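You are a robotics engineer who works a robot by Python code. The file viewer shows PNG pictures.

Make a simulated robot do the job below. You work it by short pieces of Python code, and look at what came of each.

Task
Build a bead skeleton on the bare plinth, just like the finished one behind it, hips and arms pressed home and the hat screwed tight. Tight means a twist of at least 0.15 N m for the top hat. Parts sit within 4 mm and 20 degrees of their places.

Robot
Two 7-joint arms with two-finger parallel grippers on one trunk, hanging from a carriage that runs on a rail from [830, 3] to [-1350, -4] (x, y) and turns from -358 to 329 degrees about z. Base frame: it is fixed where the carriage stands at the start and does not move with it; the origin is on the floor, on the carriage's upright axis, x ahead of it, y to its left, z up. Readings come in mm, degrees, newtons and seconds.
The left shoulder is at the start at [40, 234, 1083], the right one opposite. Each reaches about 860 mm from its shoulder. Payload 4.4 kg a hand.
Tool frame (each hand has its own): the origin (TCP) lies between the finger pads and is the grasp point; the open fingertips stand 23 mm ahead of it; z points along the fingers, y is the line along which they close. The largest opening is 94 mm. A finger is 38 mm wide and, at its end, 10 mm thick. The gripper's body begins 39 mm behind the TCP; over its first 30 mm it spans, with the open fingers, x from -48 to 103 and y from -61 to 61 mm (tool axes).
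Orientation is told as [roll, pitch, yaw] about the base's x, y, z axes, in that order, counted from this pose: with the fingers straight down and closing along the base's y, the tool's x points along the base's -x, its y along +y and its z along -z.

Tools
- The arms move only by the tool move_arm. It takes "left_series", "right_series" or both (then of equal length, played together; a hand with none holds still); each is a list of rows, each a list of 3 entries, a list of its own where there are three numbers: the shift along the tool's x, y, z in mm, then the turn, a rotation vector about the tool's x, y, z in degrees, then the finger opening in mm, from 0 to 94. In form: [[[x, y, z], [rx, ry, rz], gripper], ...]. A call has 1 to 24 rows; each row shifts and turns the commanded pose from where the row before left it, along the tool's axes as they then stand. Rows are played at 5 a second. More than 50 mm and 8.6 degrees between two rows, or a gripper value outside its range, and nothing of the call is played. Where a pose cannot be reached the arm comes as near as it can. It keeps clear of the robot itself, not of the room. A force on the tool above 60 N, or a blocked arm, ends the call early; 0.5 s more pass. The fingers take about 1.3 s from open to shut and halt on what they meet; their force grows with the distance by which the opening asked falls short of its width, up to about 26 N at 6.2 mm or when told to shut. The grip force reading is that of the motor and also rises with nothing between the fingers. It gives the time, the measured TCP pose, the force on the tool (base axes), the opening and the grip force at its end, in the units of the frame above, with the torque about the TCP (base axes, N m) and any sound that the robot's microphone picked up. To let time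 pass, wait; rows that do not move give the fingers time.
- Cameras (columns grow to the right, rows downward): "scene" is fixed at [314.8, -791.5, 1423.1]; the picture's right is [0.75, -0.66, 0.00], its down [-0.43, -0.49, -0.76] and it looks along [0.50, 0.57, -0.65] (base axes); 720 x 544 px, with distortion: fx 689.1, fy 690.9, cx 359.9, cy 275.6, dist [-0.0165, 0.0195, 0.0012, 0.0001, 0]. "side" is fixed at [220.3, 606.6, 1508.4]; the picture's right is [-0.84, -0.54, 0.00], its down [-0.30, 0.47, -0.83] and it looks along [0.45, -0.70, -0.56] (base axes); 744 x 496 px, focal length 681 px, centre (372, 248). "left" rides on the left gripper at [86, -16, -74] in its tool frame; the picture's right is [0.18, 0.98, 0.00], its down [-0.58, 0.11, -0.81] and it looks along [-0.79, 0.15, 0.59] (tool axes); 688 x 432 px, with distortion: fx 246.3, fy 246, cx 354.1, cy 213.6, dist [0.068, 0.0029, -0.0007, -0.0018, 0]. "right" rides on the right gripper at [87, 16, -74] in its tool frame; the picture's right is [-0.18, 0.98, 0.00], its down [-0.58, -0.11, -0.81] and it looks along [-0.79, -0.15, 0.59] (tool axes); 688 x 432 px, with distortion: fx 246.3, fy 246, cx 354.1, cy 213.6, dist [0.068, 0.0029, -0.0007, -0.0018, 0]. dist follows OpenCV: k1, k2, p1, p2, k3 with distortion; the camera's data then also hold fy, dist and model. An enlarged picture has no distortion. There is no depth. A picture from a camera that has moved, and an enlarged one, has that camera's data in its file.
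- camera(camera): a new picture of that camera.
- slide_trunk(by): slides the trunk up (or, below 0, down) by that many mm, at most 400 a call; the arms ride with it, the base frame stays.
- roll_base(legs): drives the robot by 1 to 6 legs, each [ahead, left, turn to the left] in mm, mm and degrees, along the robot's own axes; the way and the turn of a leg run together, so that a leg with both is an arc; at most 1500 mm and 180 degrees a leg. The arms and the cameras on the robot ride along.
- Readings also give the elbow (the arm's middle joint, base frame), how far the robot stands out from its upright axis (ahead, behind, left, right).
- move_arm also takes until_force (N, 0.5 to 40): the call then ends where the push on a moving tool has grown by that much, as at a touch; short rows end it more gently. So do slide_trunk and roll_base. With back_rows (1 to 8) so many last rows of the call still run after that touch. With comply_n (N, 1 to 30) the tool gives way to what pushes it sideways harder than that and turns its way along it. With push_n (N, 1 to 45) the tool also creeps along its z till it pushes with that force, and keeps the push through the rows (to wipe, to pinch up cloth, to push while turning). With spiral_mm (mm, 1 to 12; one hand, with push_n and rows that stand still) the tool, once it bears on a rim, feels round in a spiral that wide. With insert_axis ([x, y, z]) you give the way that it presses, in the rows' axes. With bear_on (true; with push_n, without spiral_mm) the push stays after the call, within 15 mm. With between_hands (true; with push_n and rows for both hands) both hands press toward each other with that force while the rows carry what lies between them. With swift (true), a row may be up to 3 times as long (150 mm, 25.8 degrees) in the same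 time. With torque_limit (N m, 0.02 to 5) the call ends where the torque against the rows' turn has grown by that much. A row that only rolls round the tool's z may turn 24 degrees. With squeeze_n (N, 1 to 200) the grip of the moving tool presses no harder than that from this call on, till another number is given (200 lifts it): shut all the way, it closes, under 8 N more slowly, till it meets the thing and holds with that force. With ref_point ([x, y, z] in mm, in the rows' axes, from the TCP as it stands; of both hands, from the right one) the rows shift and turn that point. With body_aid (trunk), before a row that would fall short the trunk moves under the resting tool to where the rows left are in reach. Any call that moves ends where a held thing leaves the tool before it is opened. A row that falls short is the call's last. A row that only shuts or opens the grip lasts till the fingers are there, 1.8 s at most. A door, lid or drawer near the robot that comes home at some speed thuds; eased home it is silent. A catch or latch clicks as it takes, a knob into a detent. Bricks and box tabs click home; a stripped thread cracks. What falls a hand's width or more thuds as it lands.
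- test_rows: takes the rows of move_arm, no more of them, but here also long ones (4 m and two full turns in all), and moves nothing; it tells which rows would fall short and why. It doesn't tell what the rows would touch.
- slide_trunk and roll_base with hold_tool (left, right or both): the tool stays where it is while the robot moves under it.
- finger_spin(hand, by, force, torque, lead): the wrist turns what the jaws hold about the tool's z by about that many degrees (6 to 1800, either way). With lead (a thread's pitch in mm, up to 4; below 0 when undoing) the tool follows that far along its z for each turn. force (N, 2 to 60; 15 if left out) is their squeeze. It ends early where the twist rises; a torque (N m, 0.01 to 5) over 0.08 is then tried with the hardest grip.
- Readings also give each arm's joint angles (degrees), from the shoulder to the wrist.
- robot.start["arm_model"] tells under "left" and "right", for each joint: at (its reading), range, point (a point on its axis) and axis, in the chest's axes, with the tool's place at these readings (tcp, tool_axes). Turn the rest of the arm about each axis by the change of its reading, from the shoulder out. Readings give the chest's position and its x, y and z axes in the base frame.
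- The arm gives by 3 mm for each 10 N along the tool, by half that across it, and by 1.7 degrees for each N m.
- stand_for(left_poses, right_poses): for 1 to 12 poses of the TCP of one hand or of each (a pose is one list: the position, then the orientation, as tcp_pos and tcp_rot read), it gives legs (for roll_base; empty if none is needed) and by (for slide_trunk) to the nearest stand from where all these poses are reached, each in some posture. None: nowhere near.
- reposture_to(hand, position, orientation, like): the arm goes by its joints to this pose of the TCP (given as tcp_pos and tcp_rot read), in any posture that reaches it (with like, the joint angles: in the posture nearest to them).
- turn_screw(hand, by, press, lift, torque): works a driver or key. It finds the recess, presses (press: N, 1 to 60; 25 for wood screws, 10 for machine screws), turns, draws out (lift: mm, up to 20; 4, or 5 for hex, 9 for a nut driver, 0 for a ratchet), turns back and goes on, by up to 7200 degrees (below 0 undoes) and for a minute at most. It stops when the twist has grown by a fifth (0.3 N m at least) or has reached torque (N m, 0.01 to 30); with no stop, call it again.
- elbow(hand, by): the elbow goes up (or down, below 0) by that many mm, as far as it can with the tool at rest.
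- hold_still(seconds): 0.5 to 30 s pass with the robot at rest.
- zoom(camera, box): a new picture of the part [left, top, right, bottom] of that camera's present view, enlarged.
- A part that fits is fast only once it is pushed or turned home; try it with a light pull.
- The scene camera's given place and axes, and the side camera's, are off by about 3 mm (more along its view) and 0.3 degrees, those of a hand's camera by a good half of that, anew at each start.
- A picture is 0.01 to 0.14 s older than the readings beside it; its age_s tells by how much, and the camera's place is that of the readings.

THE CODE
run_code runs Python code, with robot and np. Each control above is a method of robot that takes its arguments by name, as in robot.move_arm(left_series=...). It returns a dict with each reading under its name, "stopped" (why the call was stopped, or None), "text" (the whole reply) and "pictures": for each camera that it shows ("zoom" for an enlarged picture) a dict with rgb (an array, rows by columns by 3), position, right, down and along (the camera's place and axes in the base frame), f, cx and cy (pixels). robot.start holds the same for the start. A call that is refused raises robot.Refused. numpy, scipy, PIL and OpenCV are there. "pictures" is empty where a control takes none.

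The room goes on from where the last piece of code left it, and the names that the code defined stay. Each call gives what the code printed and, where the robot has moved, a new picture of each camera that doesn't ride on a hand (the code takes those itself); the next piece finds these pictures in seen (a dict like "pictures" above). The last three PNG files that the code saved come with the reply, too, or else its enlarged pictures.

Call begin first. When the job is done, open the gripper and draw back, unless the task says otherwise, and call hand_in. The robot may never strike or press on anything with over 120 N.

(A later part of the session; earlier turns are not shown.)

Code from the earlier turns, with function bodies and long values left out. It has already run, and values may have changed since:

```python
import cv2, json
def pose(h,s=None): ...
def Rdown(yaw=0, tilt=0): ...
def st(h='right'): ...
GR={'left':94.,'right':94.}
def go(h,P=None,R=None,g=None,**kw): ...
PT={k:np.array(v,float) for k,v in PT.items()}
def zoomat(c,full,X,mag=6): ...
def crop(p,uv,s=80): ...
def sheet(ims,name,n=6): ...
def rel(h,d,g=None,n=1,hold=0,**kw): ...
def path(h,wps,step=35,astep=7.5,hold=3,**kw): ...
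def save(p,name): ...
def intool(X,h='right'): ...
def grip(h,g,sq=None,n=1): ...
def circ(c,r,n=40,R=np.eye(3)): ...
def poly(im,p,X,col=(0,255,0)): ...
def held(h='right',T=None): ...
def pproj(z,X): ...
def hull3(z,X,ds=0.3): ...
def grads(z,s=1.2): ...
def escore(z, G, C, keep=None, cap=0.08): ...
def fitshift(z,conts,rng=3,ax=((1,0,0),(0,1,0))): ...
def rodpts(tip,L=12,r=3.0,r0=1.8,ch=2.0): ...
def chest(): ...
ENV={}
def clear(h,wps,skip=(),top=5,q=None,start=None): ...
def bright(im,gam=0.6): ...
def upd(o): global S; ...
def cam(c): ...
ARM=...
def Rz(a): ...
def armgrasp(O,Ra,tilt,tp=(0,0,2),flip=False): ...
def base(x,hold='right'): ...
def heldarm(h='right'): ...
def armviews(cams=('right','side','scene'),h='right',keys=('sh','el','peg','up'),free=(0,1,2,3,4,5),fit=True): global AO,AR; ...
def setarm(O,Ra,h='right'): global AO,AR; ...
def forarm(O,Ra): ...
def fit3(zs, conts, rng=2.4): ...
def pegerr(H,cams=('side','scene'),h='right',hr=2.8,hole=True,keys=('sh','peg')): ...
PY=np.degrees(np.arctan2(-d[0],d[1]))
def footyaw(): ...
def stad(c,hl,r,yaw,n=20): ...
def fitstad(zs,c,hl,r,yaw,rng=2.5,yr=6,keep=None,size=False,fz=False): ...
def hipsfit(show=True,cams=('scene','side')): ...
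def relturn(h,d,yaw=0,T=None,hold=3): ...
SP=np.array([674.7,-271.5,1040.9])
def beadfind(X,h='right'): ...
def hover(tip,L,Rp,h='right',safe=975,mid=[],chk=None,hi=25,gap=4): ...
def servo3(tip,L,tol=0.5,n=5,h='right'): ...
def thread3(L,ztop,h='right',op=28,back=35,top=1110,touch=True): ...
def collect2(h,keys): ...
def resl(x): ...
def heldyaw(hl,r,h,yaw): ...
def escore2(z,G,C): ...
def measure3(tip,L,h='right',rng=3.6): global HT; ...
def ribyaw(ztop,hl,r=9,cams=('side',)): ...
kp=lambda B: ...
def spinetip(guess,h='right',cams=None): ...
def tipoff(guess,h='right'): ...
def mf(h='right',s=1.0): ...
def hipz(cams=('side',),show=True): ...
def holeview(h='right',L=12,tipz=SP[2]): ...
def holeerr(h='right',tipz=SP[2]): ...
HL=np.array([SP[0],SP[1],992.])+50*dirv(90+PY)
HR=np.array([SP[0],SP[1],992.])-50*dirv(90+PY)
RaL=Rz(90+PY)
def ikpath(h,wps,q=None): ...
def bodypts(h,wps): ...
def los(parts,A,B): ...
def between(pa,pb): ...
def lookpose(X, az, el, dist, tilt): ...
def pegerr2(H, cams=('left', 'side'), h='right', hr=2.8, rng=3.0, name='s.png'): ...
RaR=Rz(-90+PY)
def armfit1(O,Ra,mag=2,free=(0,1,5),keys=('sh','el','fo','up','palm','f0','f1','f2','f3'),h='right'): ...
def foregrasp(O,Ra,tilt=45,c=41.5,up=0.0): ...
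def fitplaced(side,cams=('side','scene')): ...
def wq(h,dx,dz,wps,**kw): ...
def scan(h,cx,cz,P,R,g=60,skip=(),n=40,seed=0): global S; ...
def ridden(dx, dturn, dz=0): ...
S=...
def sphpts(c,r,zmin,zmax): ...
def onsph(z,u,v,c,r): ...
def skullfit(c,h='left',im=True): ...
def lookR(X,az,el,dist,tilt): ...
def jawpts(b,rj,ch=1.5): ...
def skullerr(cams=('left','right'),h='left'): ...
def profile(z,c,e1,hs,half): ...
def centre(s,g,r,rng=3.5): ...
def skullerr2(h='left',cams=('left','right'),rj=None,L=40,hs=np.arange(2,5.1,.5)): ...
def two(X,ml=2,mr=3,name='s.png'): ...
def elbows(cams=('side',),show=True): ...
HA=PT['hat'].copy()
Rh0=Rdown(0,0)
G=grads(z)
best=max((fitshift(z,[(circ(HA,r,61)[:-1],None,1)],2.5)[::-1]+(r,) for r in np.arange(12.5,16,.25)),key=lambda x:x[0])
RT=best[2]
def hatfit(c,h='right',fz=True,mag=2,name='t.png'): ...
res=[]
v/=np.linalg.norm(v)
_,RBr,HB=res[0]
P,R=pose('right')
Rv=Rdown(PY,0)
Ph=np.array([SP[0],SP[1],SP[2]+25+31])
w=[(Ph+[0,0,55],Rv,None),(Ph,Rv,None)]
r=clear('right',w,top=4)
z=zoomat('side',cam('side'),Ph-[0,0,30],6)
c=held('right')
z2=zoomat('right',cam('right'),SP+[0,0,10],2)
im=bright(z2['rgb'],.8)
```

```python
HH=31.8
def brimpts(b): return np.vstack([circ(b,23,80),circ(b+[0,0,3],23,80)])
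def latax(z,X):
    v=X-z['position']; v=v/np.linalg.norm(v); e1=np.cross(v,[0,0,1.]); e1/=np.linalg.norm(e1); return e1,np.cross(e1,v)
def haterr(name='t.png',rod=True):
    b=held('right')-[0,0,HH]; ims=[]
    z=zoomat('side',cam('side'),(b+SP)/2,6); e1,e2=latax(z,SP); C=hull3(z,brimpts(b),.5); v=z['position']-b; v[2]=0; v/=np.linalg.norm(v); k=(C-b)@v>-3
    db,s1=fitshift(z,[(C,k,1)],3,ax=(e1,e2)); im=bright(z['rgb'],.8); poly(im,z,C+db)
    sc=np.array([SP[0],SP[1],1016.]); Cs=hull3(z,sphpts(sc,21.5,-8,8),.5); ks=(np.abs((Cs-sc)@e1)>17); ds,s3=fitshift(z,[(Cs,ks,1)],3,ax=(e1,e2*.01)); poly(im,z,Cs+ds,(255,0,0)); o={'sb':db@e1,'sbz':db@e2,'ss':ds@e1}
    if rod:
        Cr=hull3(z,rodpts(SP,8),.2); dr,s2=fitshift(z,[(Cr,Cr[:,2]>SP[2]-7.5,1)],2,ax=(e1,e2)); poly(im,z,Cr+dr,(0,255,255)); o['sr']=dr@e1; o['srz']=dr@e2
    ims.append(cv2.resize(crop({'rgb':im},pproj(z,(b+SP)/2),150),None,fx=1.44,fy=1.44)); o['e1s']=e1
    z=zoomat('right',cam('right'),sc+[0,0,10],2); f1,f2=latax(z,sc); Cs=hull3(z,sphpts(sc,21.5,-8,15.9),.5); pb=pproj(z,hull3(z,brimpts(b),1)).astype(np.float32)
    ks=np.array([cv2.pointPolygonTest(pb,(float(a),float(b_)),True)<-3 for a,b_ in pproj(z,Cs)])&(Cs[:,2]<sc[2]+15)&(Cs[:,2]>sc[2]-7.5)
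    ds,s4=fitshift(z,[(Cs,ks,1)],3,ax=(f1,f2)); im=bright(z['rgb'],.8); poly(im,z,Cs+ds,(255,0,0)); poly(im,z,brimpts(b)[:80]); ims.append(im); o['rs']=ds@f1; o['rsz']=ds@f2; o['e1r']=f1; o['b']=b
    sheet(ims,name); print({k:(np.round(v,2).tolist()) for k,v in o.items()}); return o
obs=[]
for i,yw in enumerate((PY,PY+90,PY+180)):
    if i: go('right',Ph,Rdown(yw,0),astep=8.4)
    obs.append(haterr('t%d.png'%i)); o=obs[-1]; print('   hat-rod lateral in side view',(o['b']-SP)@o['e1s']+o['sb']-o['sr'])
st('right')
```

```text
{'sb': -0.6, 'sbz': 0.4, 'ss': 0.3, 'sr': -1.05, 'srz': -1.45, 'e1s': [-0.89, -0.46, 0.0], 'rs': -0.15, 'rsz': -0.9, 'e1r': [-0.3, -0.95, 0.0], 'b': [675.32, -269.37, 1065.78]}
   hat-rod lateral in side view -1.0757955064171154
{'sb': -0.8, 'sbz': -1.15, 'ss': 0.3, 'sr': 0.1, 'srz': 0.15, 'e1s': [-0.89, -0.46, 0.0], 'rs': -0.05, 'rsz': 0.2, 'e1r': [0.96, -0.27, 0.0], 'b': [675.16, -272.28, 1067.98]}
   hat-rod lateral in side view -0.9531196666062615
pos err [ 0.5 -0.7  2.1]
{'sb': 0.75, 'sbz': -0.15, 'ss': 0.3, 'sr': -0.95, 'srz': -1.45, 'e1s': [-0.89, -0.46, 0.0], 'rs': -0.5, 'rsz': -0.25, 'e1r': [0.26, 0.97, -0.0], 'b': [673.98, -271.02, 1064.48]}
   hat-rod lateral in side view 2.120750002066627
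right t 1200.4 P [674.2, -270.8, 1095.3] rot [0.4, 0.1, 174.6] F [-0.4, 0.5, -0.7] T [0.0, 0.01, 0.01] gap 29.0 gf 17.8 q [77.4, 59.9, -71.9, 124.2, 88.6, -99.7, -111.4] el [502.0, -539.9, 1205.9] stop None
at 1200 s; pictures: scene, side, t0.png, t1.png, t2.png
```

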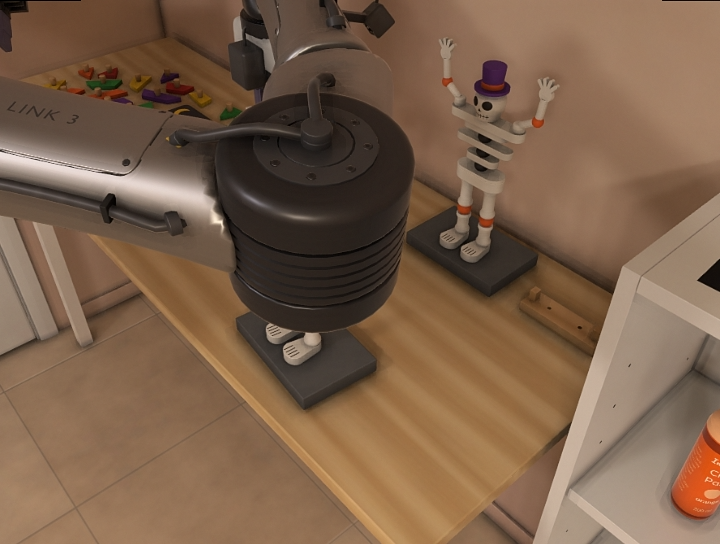

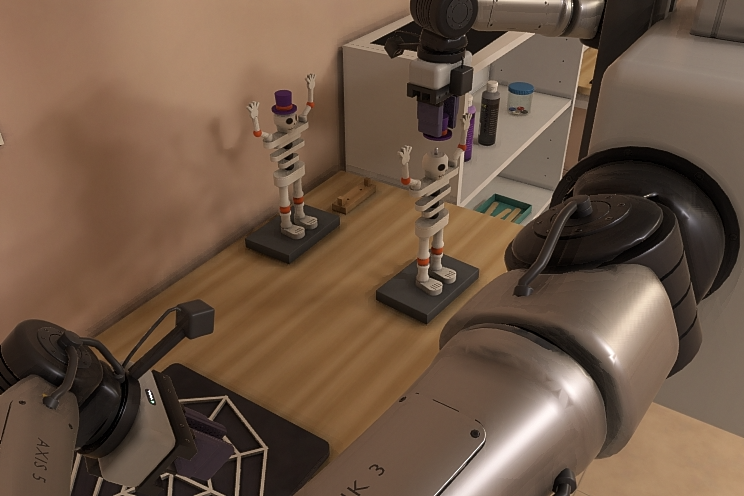

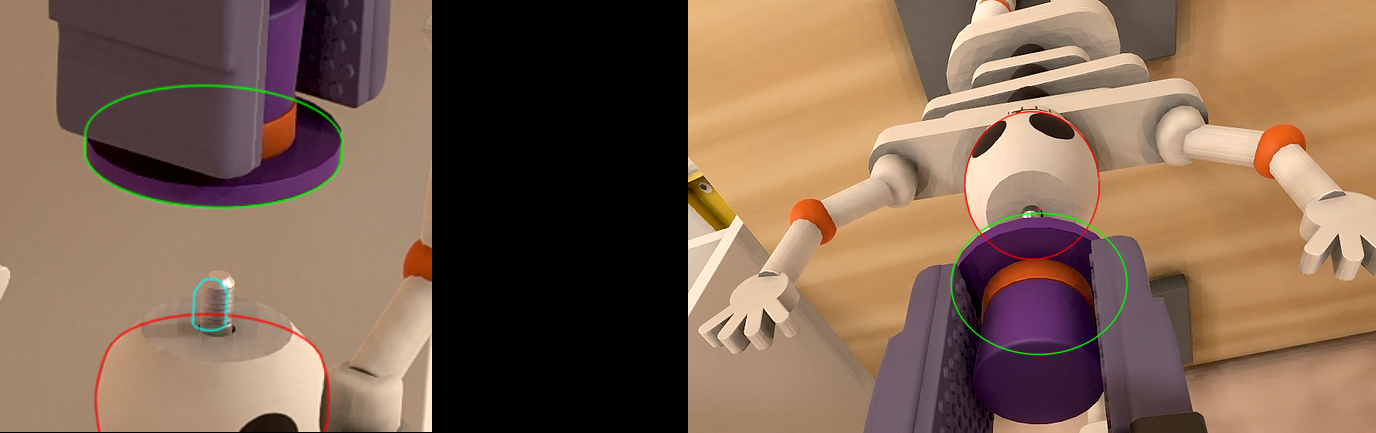

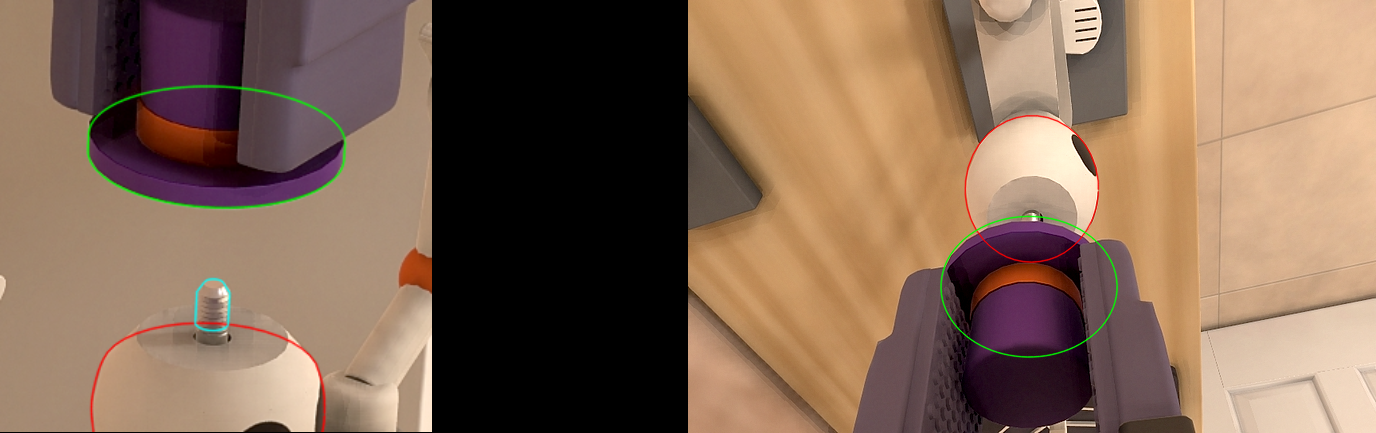

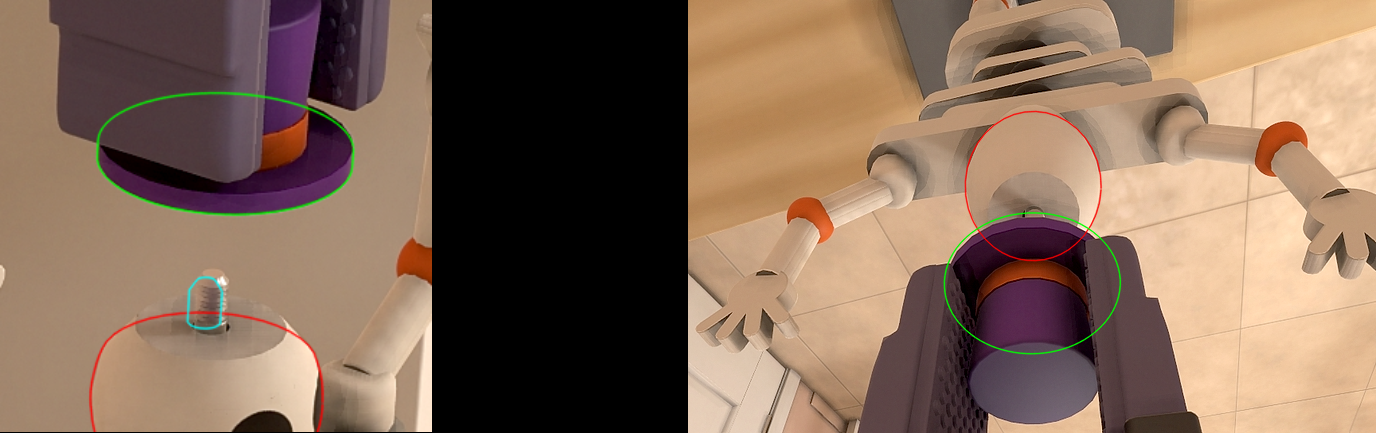

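```python
HT=np.array([-1.0,0.25,-0.6]); HH=31.4
def hatE():
    o=haterr(rod=False); A=np.array([o['e1s'][:2],o['e1r'][:2]]); B=np.array([(SP-o['b'])@o['e1s']+0.1-o['sb'],(SP-o['b'])@o['e1r']+o['rs']]); e=np.linalg.solve(A,B); print('ERR',e,'gap',o['b'][2]+o['sbz']/.9-SP[2]); return e
Rv=Rdown(PY+180,0)
go('right',SP+[0,0,4+HH]-Rv@HT,Rv,step=4); e=hatE()
for i in range(4):
    m=np.linalg.norm(e)
    if m<0.5: break
    assert m<4
    k=0.85 if m>1.3 else 0.55
    rel('right',[k*e[0],k*e[1],0],hold=3); e=hatE()
st('right')
```

```text
pos err [-0.38  1.36 -2.9 ]
{'sb': -0.35, 'sbz': -1.1, 'ss': 0.3, 'e1s': [-0.89, -0.46, 0.0], 'rs': -1.0, 'rsz': 0.05, 'e1r': [0.27, 0.96, -0.0], 'b': [675.09, -272.86, 1048.31]}
ERR [-0.35  0.31] gap 5.683005516957337
right t 1202.1 P [676.1, -272.7, 1079.1] rot [0.0, -0.3, 175.0] F [-0.7, -0.2, 0.0] T [0.01, 0.03, -0.01] gap 29.0 gf 17.9 q [75.5, 60.0, -72.7, 123.6, 86.9, -98.0, -112.8] el [499.8, -544.1, 1196.4] stop None
at 1202 s; pictures: scene, side, t.png
```

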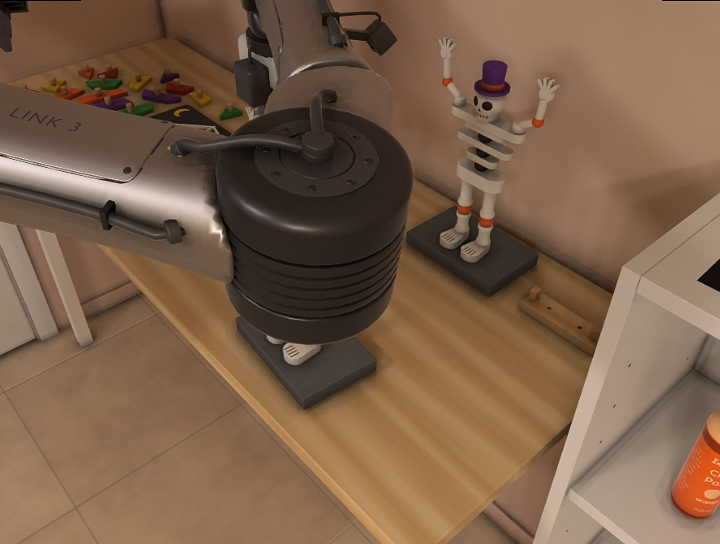

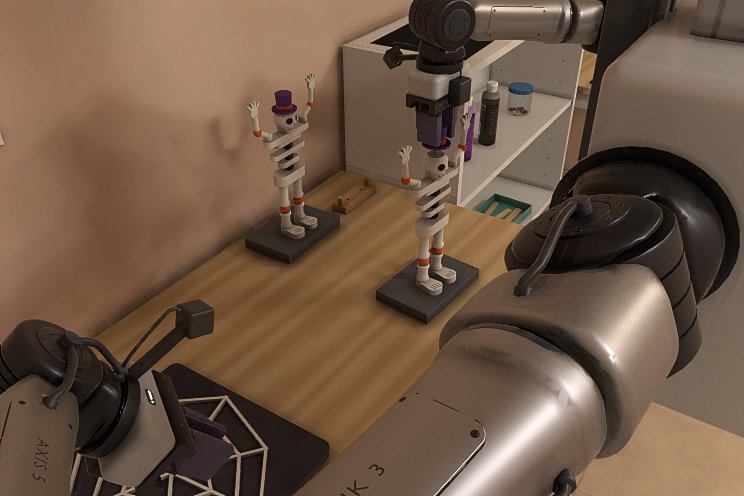

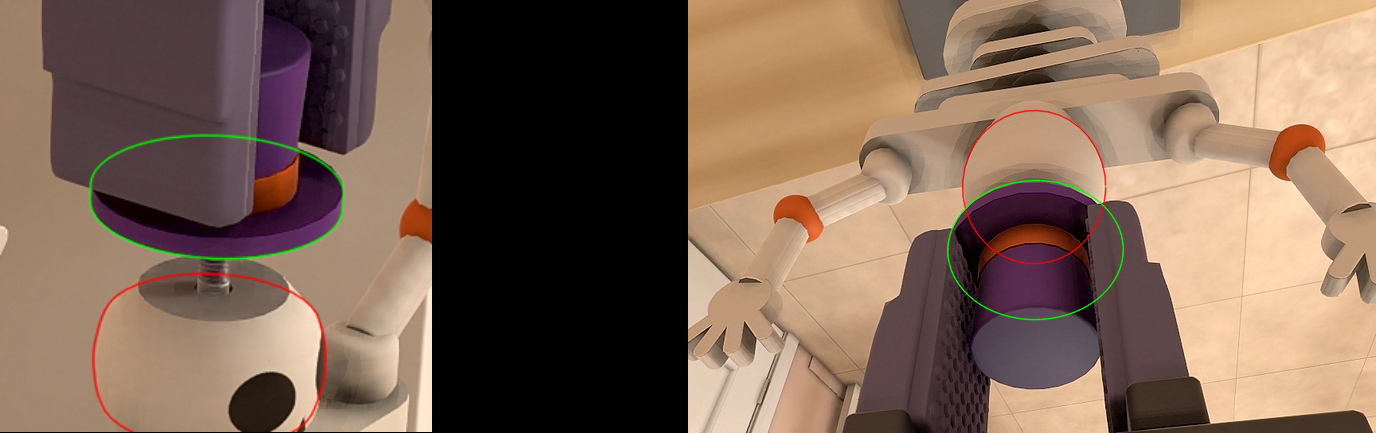

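```python
o=rel('right',[-0.2,0.2,-14],n=16,until_force=3); mf(s=0.6); e=hatE()
```

```text
>> heard: pop
STOPPED stopped in row 15 (right hand): 
right P [674.7, -273.1, 1066.8] meanF [-0.11, -0.03, -2.0] T [0.0, 0.01, -0.01] gap 29.0 gf 17.6
{'sb': -0.85, 'sbz': -1.8, 'ss': 0.65, 'e1s': [-0.89, -0.46, 0.0], 'rs': -1.3, 'rsz': 1.1, 'e1r': [0.28, 0.96, -0.0], 'b': [673.69, -273.26, 1036.01]}
ERR [0.57 0.54] gap -7.394772260820446
at 1206 s; pictures: scene, side, t.png
```

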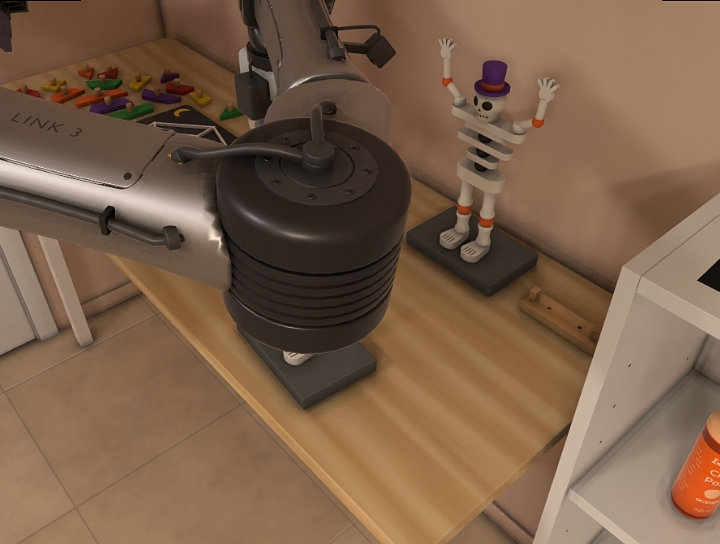

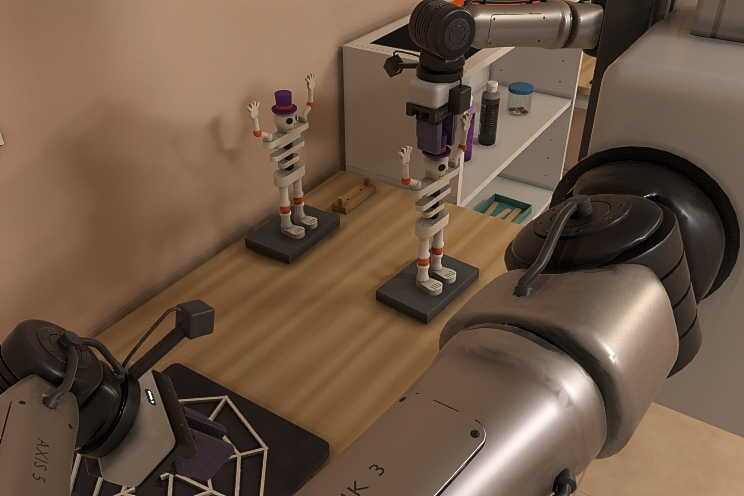

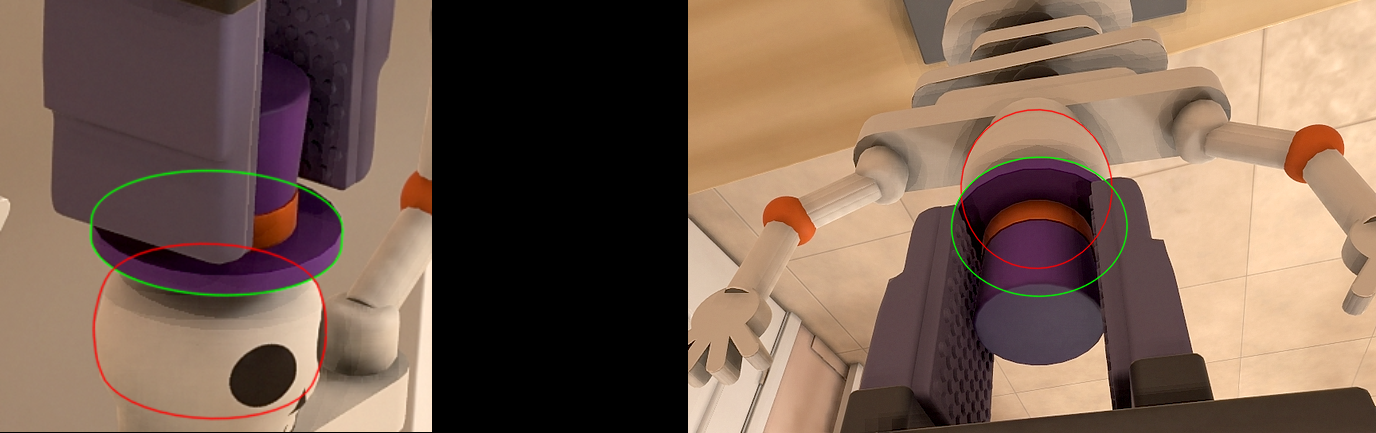

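```python
hipz()
for i in range(4):
    F=np.array(S['right_mean force'],float)
    if F[2]>0.3: break
    rel('right',[0,0,-0.6],hold=2); F=mf(s=0.5)
hipz(); o=haterr(rod=False)
```

```text
hips top [ 674.62 -271.72  913.35] 0.29269975358042827
right P [675.8, -272.1, 1064.9] meanF [-0.39, -0.2, -0.35] T [-0.1, 0.02, -0.01] gap 29.0 gf 17.8
right P [675.8, -272.1, 1064.9] meanF [-0.03, -0.53, 0.06] T [-0.14, 0.07, 0.02] gap 29.0 gf 17.5
right P [676.1, -272.3, 1064.9] meanF [-0.23, 0.07, 2.89] T [-0.06, 0.07, 0.01] gap 29.0 gf 18.0
hips top [ 674.92 -271.72  912.65] 0.29289639708514503
{'sb': 0.2, 'sbz': -0.55, 'ss': 0.0, 'e1s': [-0.89, -0.46, 0.0], 'rs': -0.25, 'rsz': -0.55, 'e1r': [0.27, 0.96, -0.0], 'b': [675.08, -272.46, 1034.1]}
at 1210 s; pictures: scene, side, h.png, t.png
```

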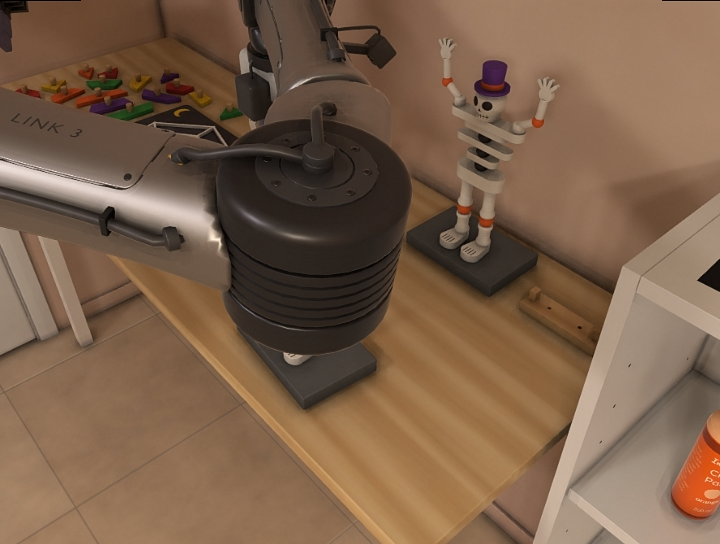

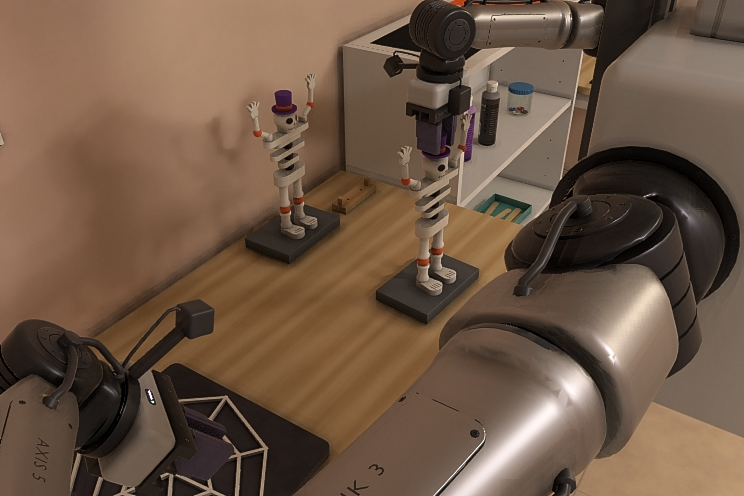

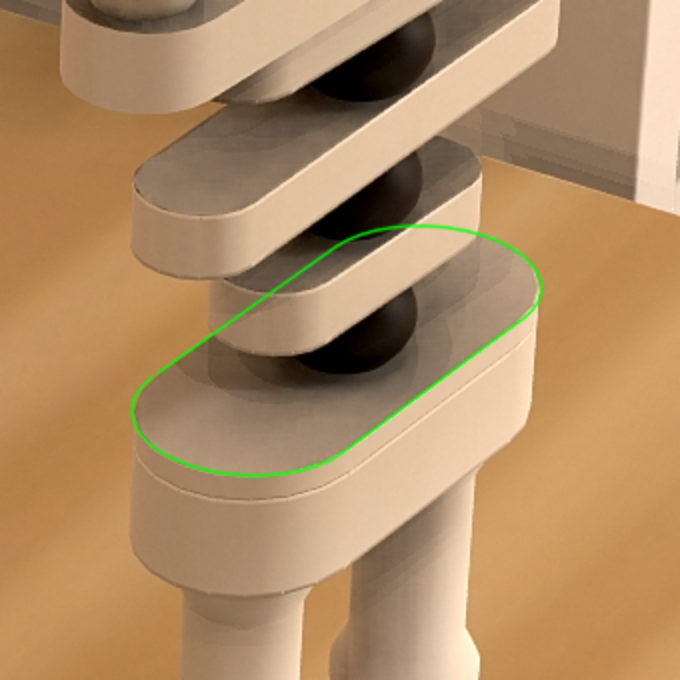

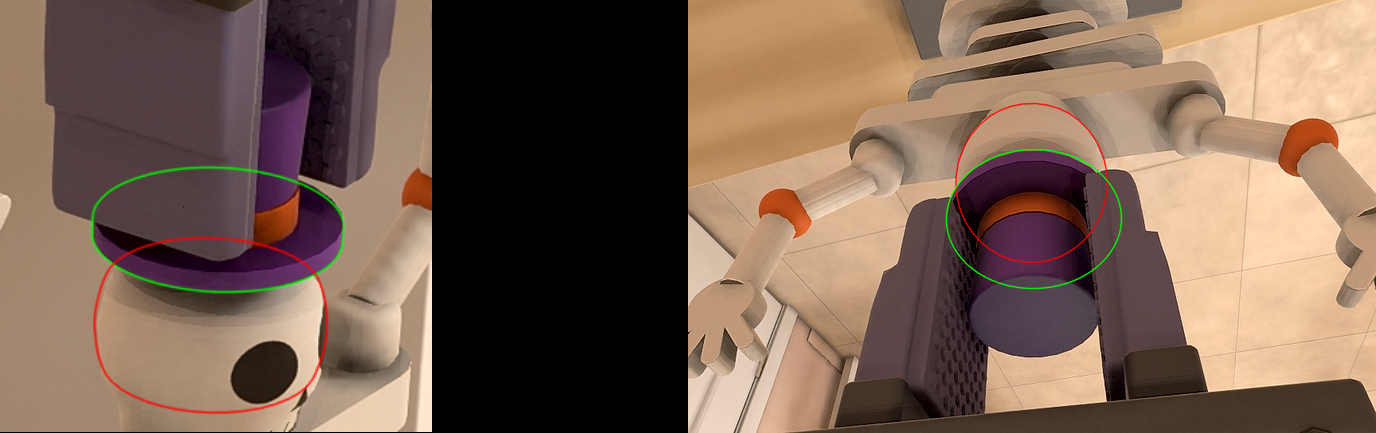

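```python
def state():
    o=haterr(rod=False); h=hipz(); zb=o['b'][2]+o['sbz']/.9; print('   brim above hips top %.2f'%(zb-h[2])); return zb-h[2]
g0=state()
o=upd(robot.move_arm(right_series=[[[0,0,8/360],[0,0,8.],0.0]]*24,ref_point=[-1.0,0.25,0.],torque_limit=0.1)); print(o['stopped']); mf(s=0.6); st('right')
g1=state(); elbows()
```

```text
{'sb': 0.2, 'sbz': -0.55, 'ss': 0.0, 'e1s': [-0.89, -0.46, 0.0], 'rs': -0.25, 'rsz': -0.55, 'e1r': [0.27, 0.96, -0.0], 'b': [675.08, -272.46, 1034.1]}
hips top [ 674.92 -271.72  912.65] 0.29293488323724504
   brim above hips top 120.84
None
right P [673.1, -271.9, 1065.2] meanF [0.07, 0.08, 0.25] T [0.01, 0.0, -0.02] gap 29.0 gf 17.7
right t 1216.0 P [673.1, -271.9, 1065.2] rot [0.2, 0.3, -17.3] F [0.1, -0.1, -0.4] T [0.01, 0.0, -0.02] gap 29.0 gf 17.7 q [69.9, 59.7, -68.0, 124.2, 84.3, -99.0, 79.4] el [495.2, -542.7, 1177.2] stop None
{'sb': -0.75, 'sbz': 2.85, 'ss': -0.1, 'e1s': [-0.89, -0.46, 0.0], 'rs': 0.55, 'rsz': -0.8, 'e1r': [-0.45, -0.89, 0.0], 'b': [674.13, -271.96, 1034.4]}
hips top [ 674.67 -271.72  912.9 ] 0.28813225624024136
   brim above hips top 124.66
elbow off [ 3.95  0.   -1.45]
elbow off [-2.7  0.  -3.2]
bar yaw off -2.47  tilt 0.65
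at 1216 s; pictures: scene, side, t.png, h.png, e.png
```

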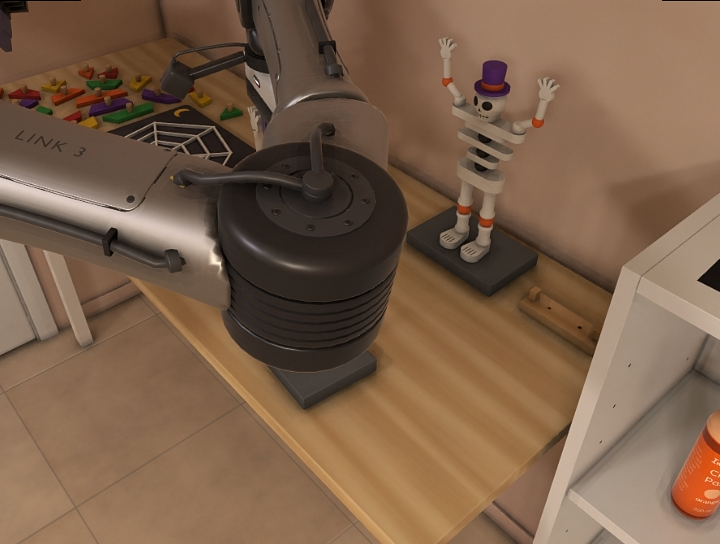

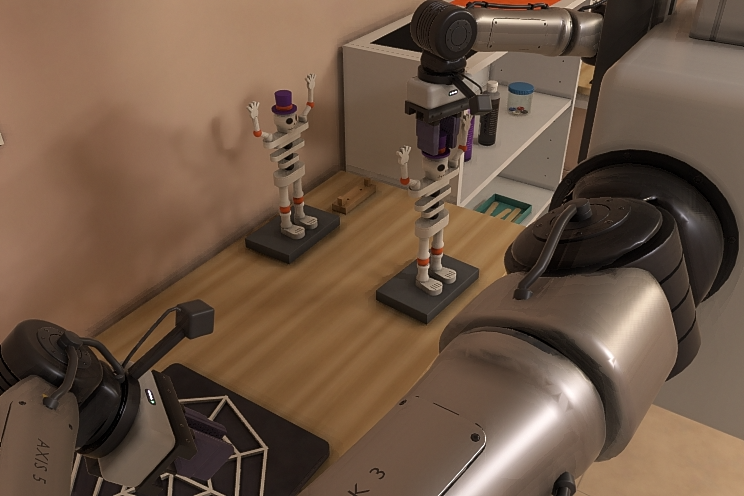

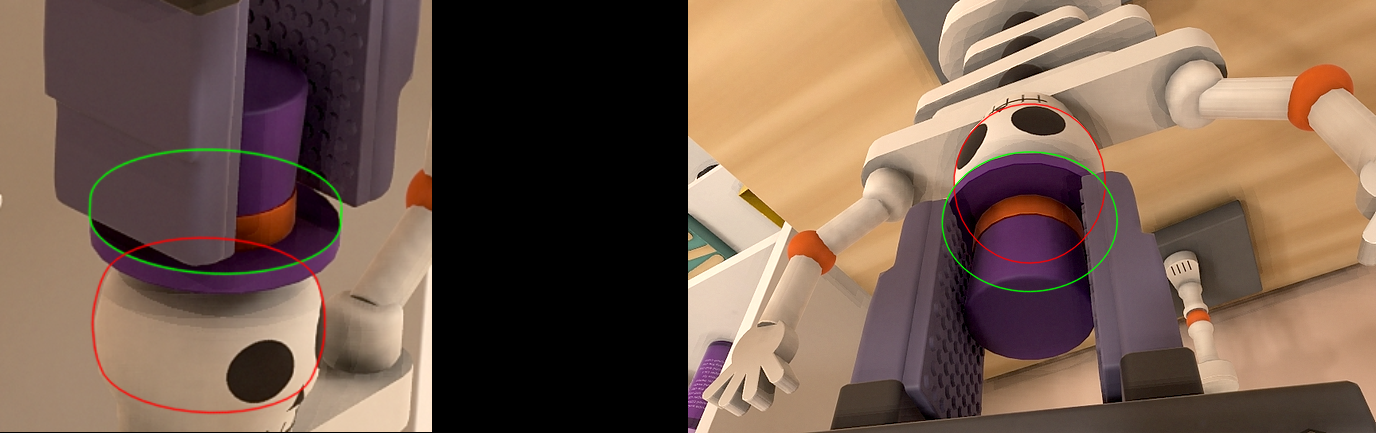

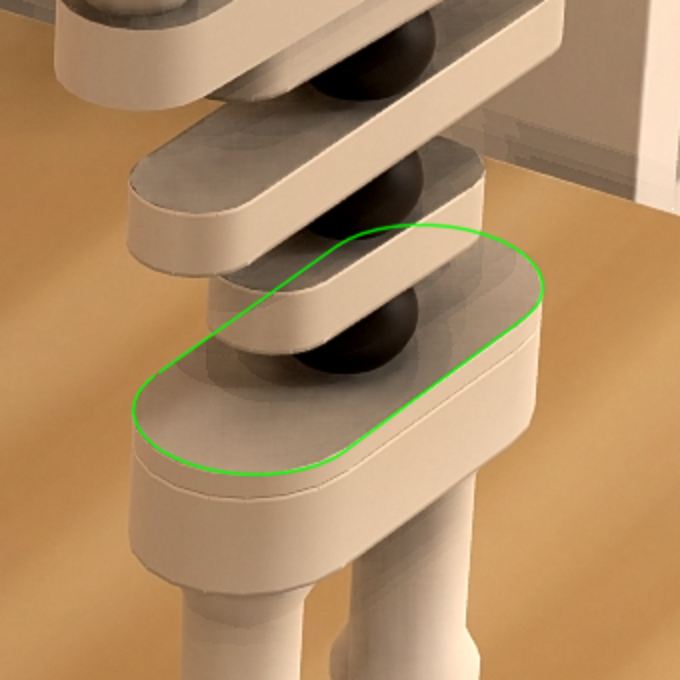

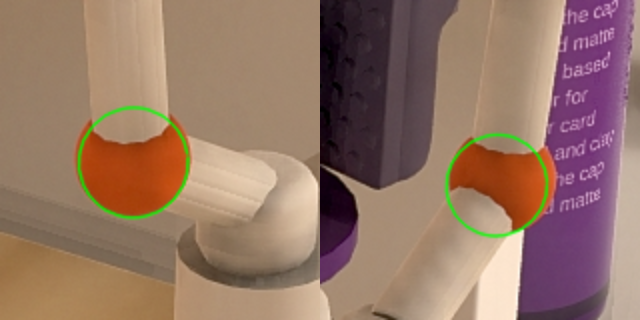

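```python
grip('right',40,None,2); mf(s=0.5)
def brimz(g=None,name='t.png'):
    b=np.array([SP[0],SP[1],1033. if g is None else g]); z=zoomat('side',cam('side'),b,6); e1,e2=latax(z,SP); v=z['position']-b; v[2]=0; v/=np.linalg.norm(v)
    C0=circ(b,23,101)[:-1]; C1=circ(b+[0,0,3],23,101)[:-1]; k=(C0-b)@v>0
    d,s=fitshift(z,[(C0,k,1),(C1,k,.5)],2,ax=(e1,(0,0,1))); im=bright(z['rgb'],.8); poly(im,z,C0[k]+d); poly(im,z,C1[k]+d,(0,255,255)); save(cv2.resize(crop({'rgb':im},pproj(z,b),130),None,fx=2.4,fy=2.4),name)
    h=hipz(); print('brim',b+d,'above hips top %.2f'%(b[2]+d[2]-h[2])); return b+d
b=brimz()
# the same measure on the model
MC=np.array([988,-279,1032.]); z=zoomat('side',cam('side'),MC,6); save(bright(z['rgb'],.8),'m.png')
c=hatfit(np.array([SP[0],SP[1],b[2]+30.6]),name='c.png')
```

```text
right P [673.1, -271.9, 1065.2] meanF [-0.22, 0.09, -0.2] T [0.02, -0.01, 0.0] gap 40.3 gf 0.1
hips top [ 674.62 -271.72  912.85] 0.28961732664292494
brim [ 674.66 -271.52 1033.55] above hips top 120.70
hat [ 1.3  -1.45  0.  ] 0.91 tool [-3.09 -0.14  1.03]
at 1218 s; pictures: scene, side, h.png, m.png, c.png
```

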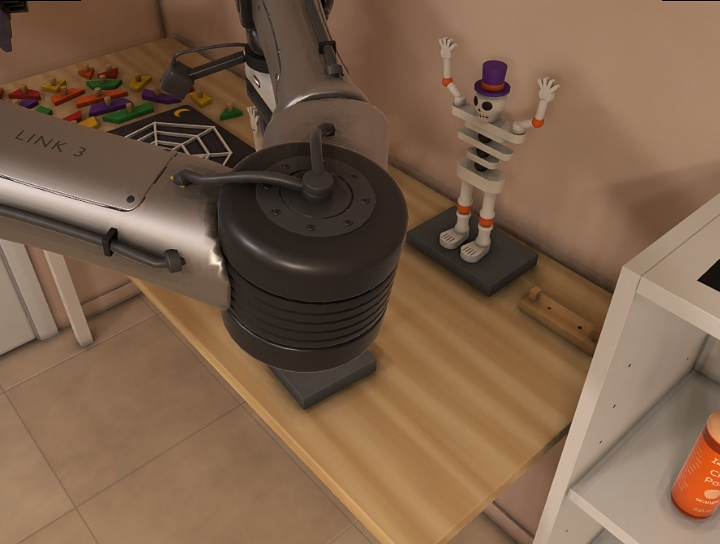

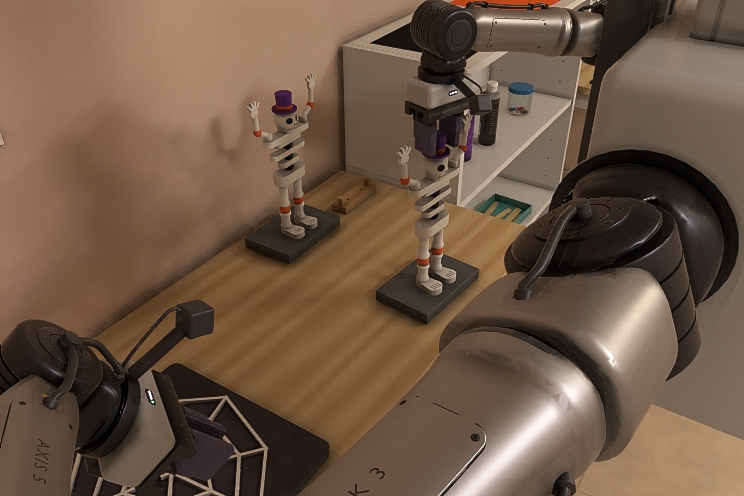

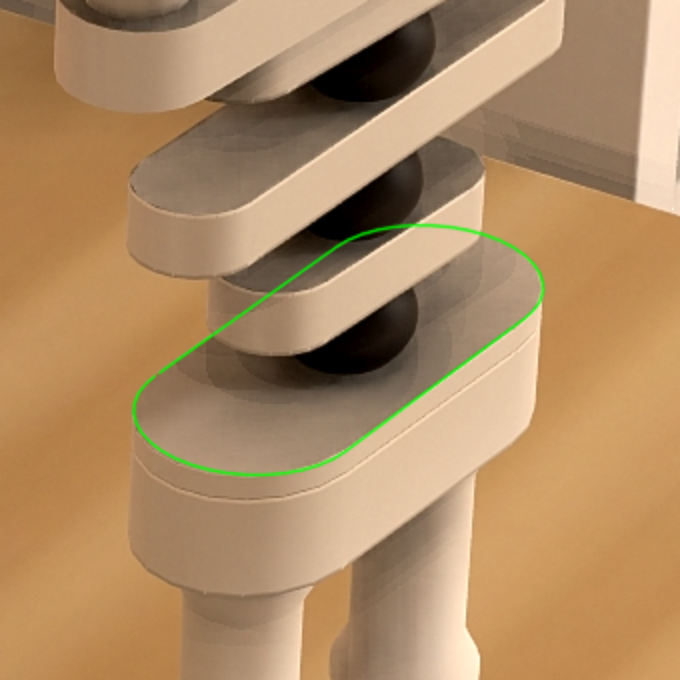

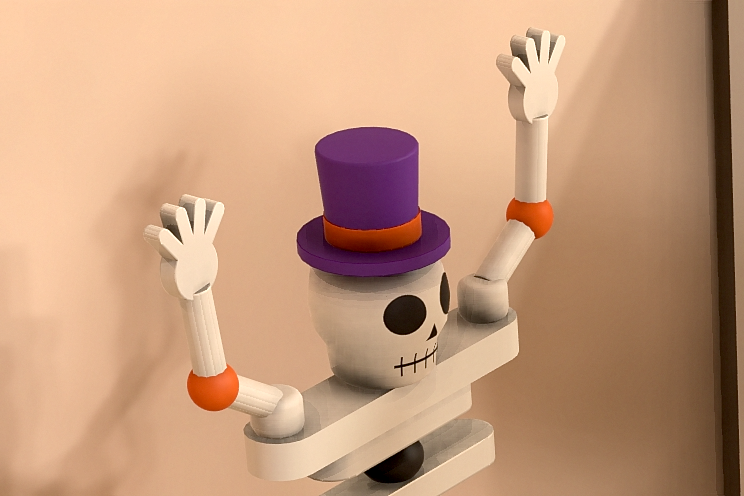

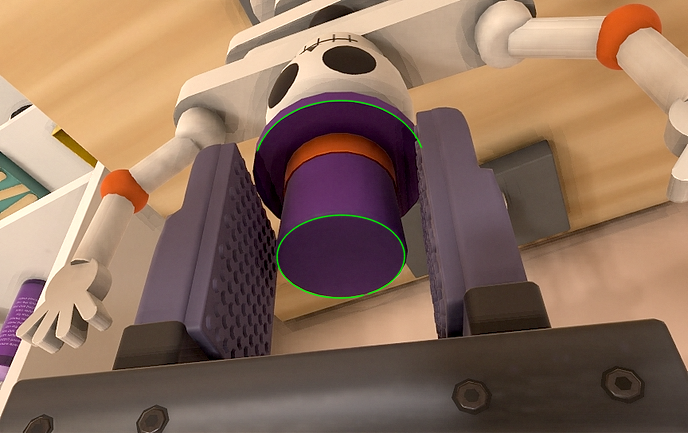

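```python
grip('right',46,None,1)
def hatlat():
    P,R=pose('right'); c=np.array([P[0],P[1],P[2]-0.5]); z=zoomat('right',cam('right'),c-[0,0,14],2); e1,e2=latax(z,c); v=z['position']-c; v[2]=0; v/=np.linalg.norm(v)
    Ct=circ(c,15,81)[:-1]; d,s=fitshift(z,[(Ct,None,1)],4.4); e1h=np.cross(v,[0,0,1.]); 
    # horizontal line of sight through the fitted centre
    u=(c+d-z['position']); u[2]=0; u/=np.linalg.norm(u); n=np.array([-u[1],u[0]]); print('yaw',S['right_tcp_rot'][2],'P',P,'lat',round(float(n@d[:2]),2),'along',round(float(u@d),2),round(s,2)); return n,n@d[:2]
A=[];B=[]
for i in range(3):
    if i: upd(robot.move_arm(right_series=[[[0,0,0],[0,0,-22.5],46.]]*4+[[[0,0,0],[0,0,0],46.]]*3))
    n,l=hatlat(); A.append(n); B.append(l)
e,res,_,_=np.linalg.lstsq(np.array(A),np.array(B),rcond=None); print('hat - axis',e,res); st('right')
```

```text
yaw -17.3 P [ 673.1 -271.9 1065.2] lat 0.43 along 2.03 0.44
yaw 72.8 P [ 673.1 -271.8 1065. ] lat -1.21 along 1.66 0.45
yaw 162.8 P [ 672.3 -272.3 1065.8] lat -0.29 along -1.09 0.52
hat - axis [ 1.24 -0.24] [0.01]
right t 1221.3 P [672.3, -272.3, 1065.8] rot [0.0, -0.3, 162.8] F [-0.2, 0.6, -0.1] T [0.05, -0.02, -0.02] gap 46.5 gf 0.1 q [72.9, 60.1, -72.2, 124.1, 84.7, -97.1, -100.4] el [496.2, -542.1, 1191.4] stop None
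at 1221 s; pictures: scene, side, 2155_zoom.png, 2158_zoom.png, 2161_zoom.png
```

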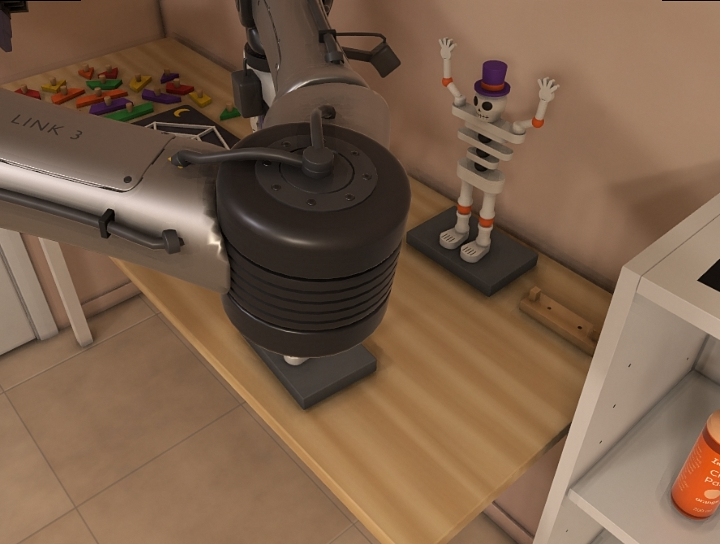

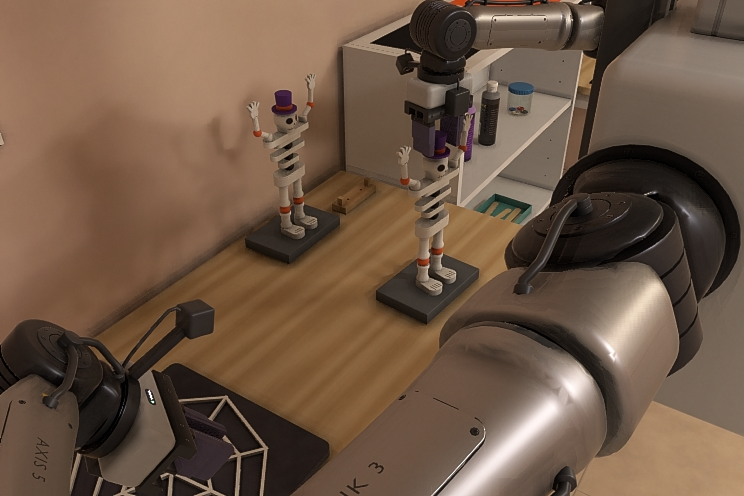

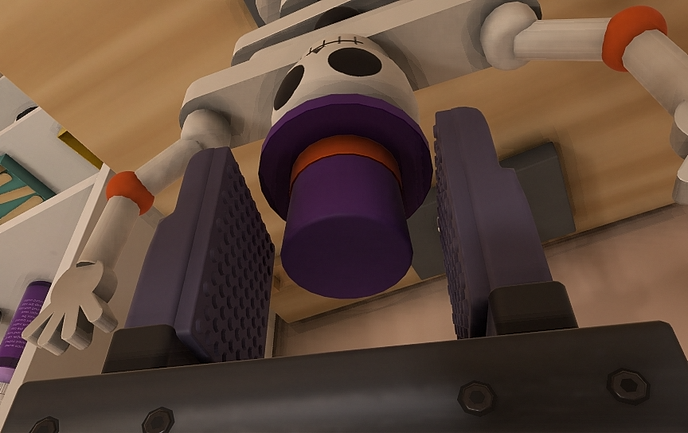

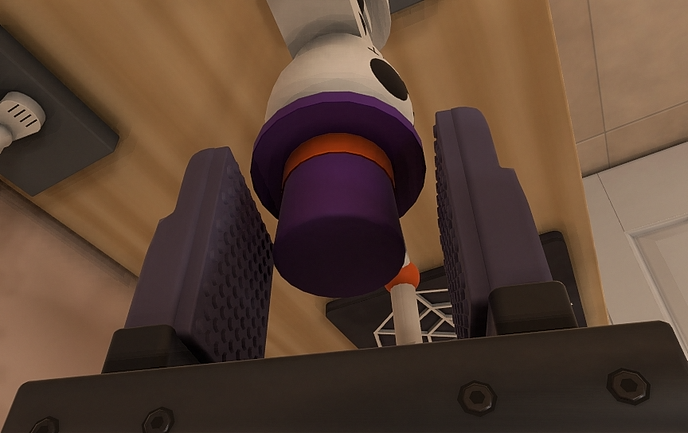

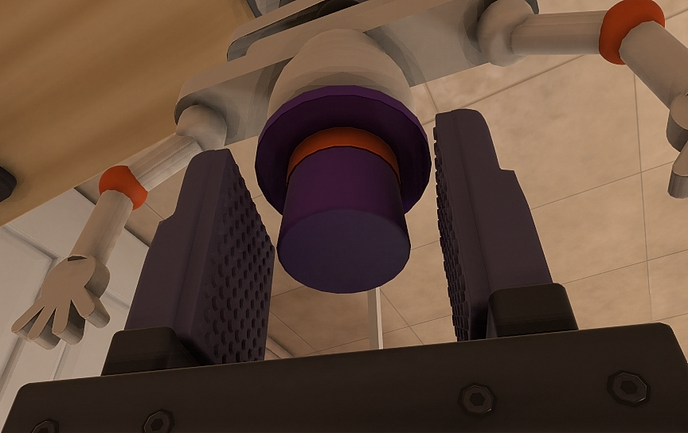

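```python
rel('right',[1.15,-0.2,0],hold=3); n,l=hatlat()
o=upd(robot.finger_spin(hand='right',by=540,force=12,torque=0.06,lead=1.0)); print(o['stopped']); st('right'); GR['right']=S['right_finger_gap']
b=brimz(); elbows()
```

```text
yaw 162.7 P [ 673.1 -271.6 1065.6] lat -0.5 along -0.19 0.52
  >> fingers rolled: 540.0
  >> strokes: 4
None
right t 1252.2 P [675.6, -273.2, 1063.4] rot [0.2, 0.4, -17.7] F [-0.9, -0.5, 0.1] T [-0.02, -0.03, 0.0] gap 45.4 gf 0.1 q [56.0, 55.4, -51.1, 123.7, 79.9, -108.0, 78.0] el [494.4, -526.8, 1129.5] stop None
hips top [ 674.47 -271.72  913.05] 0.29092777144517656
brim [ 674.57 -271.57 1032.15] above hips top 119.10
elbow off [ 3.6   0.   -1.75]
elbow off [-3.7  0.   2. ]
bar yaw off -2.71  tilt -1.40
at 1252 s; pictures: scene, side, t.png, h.png, e.png
```

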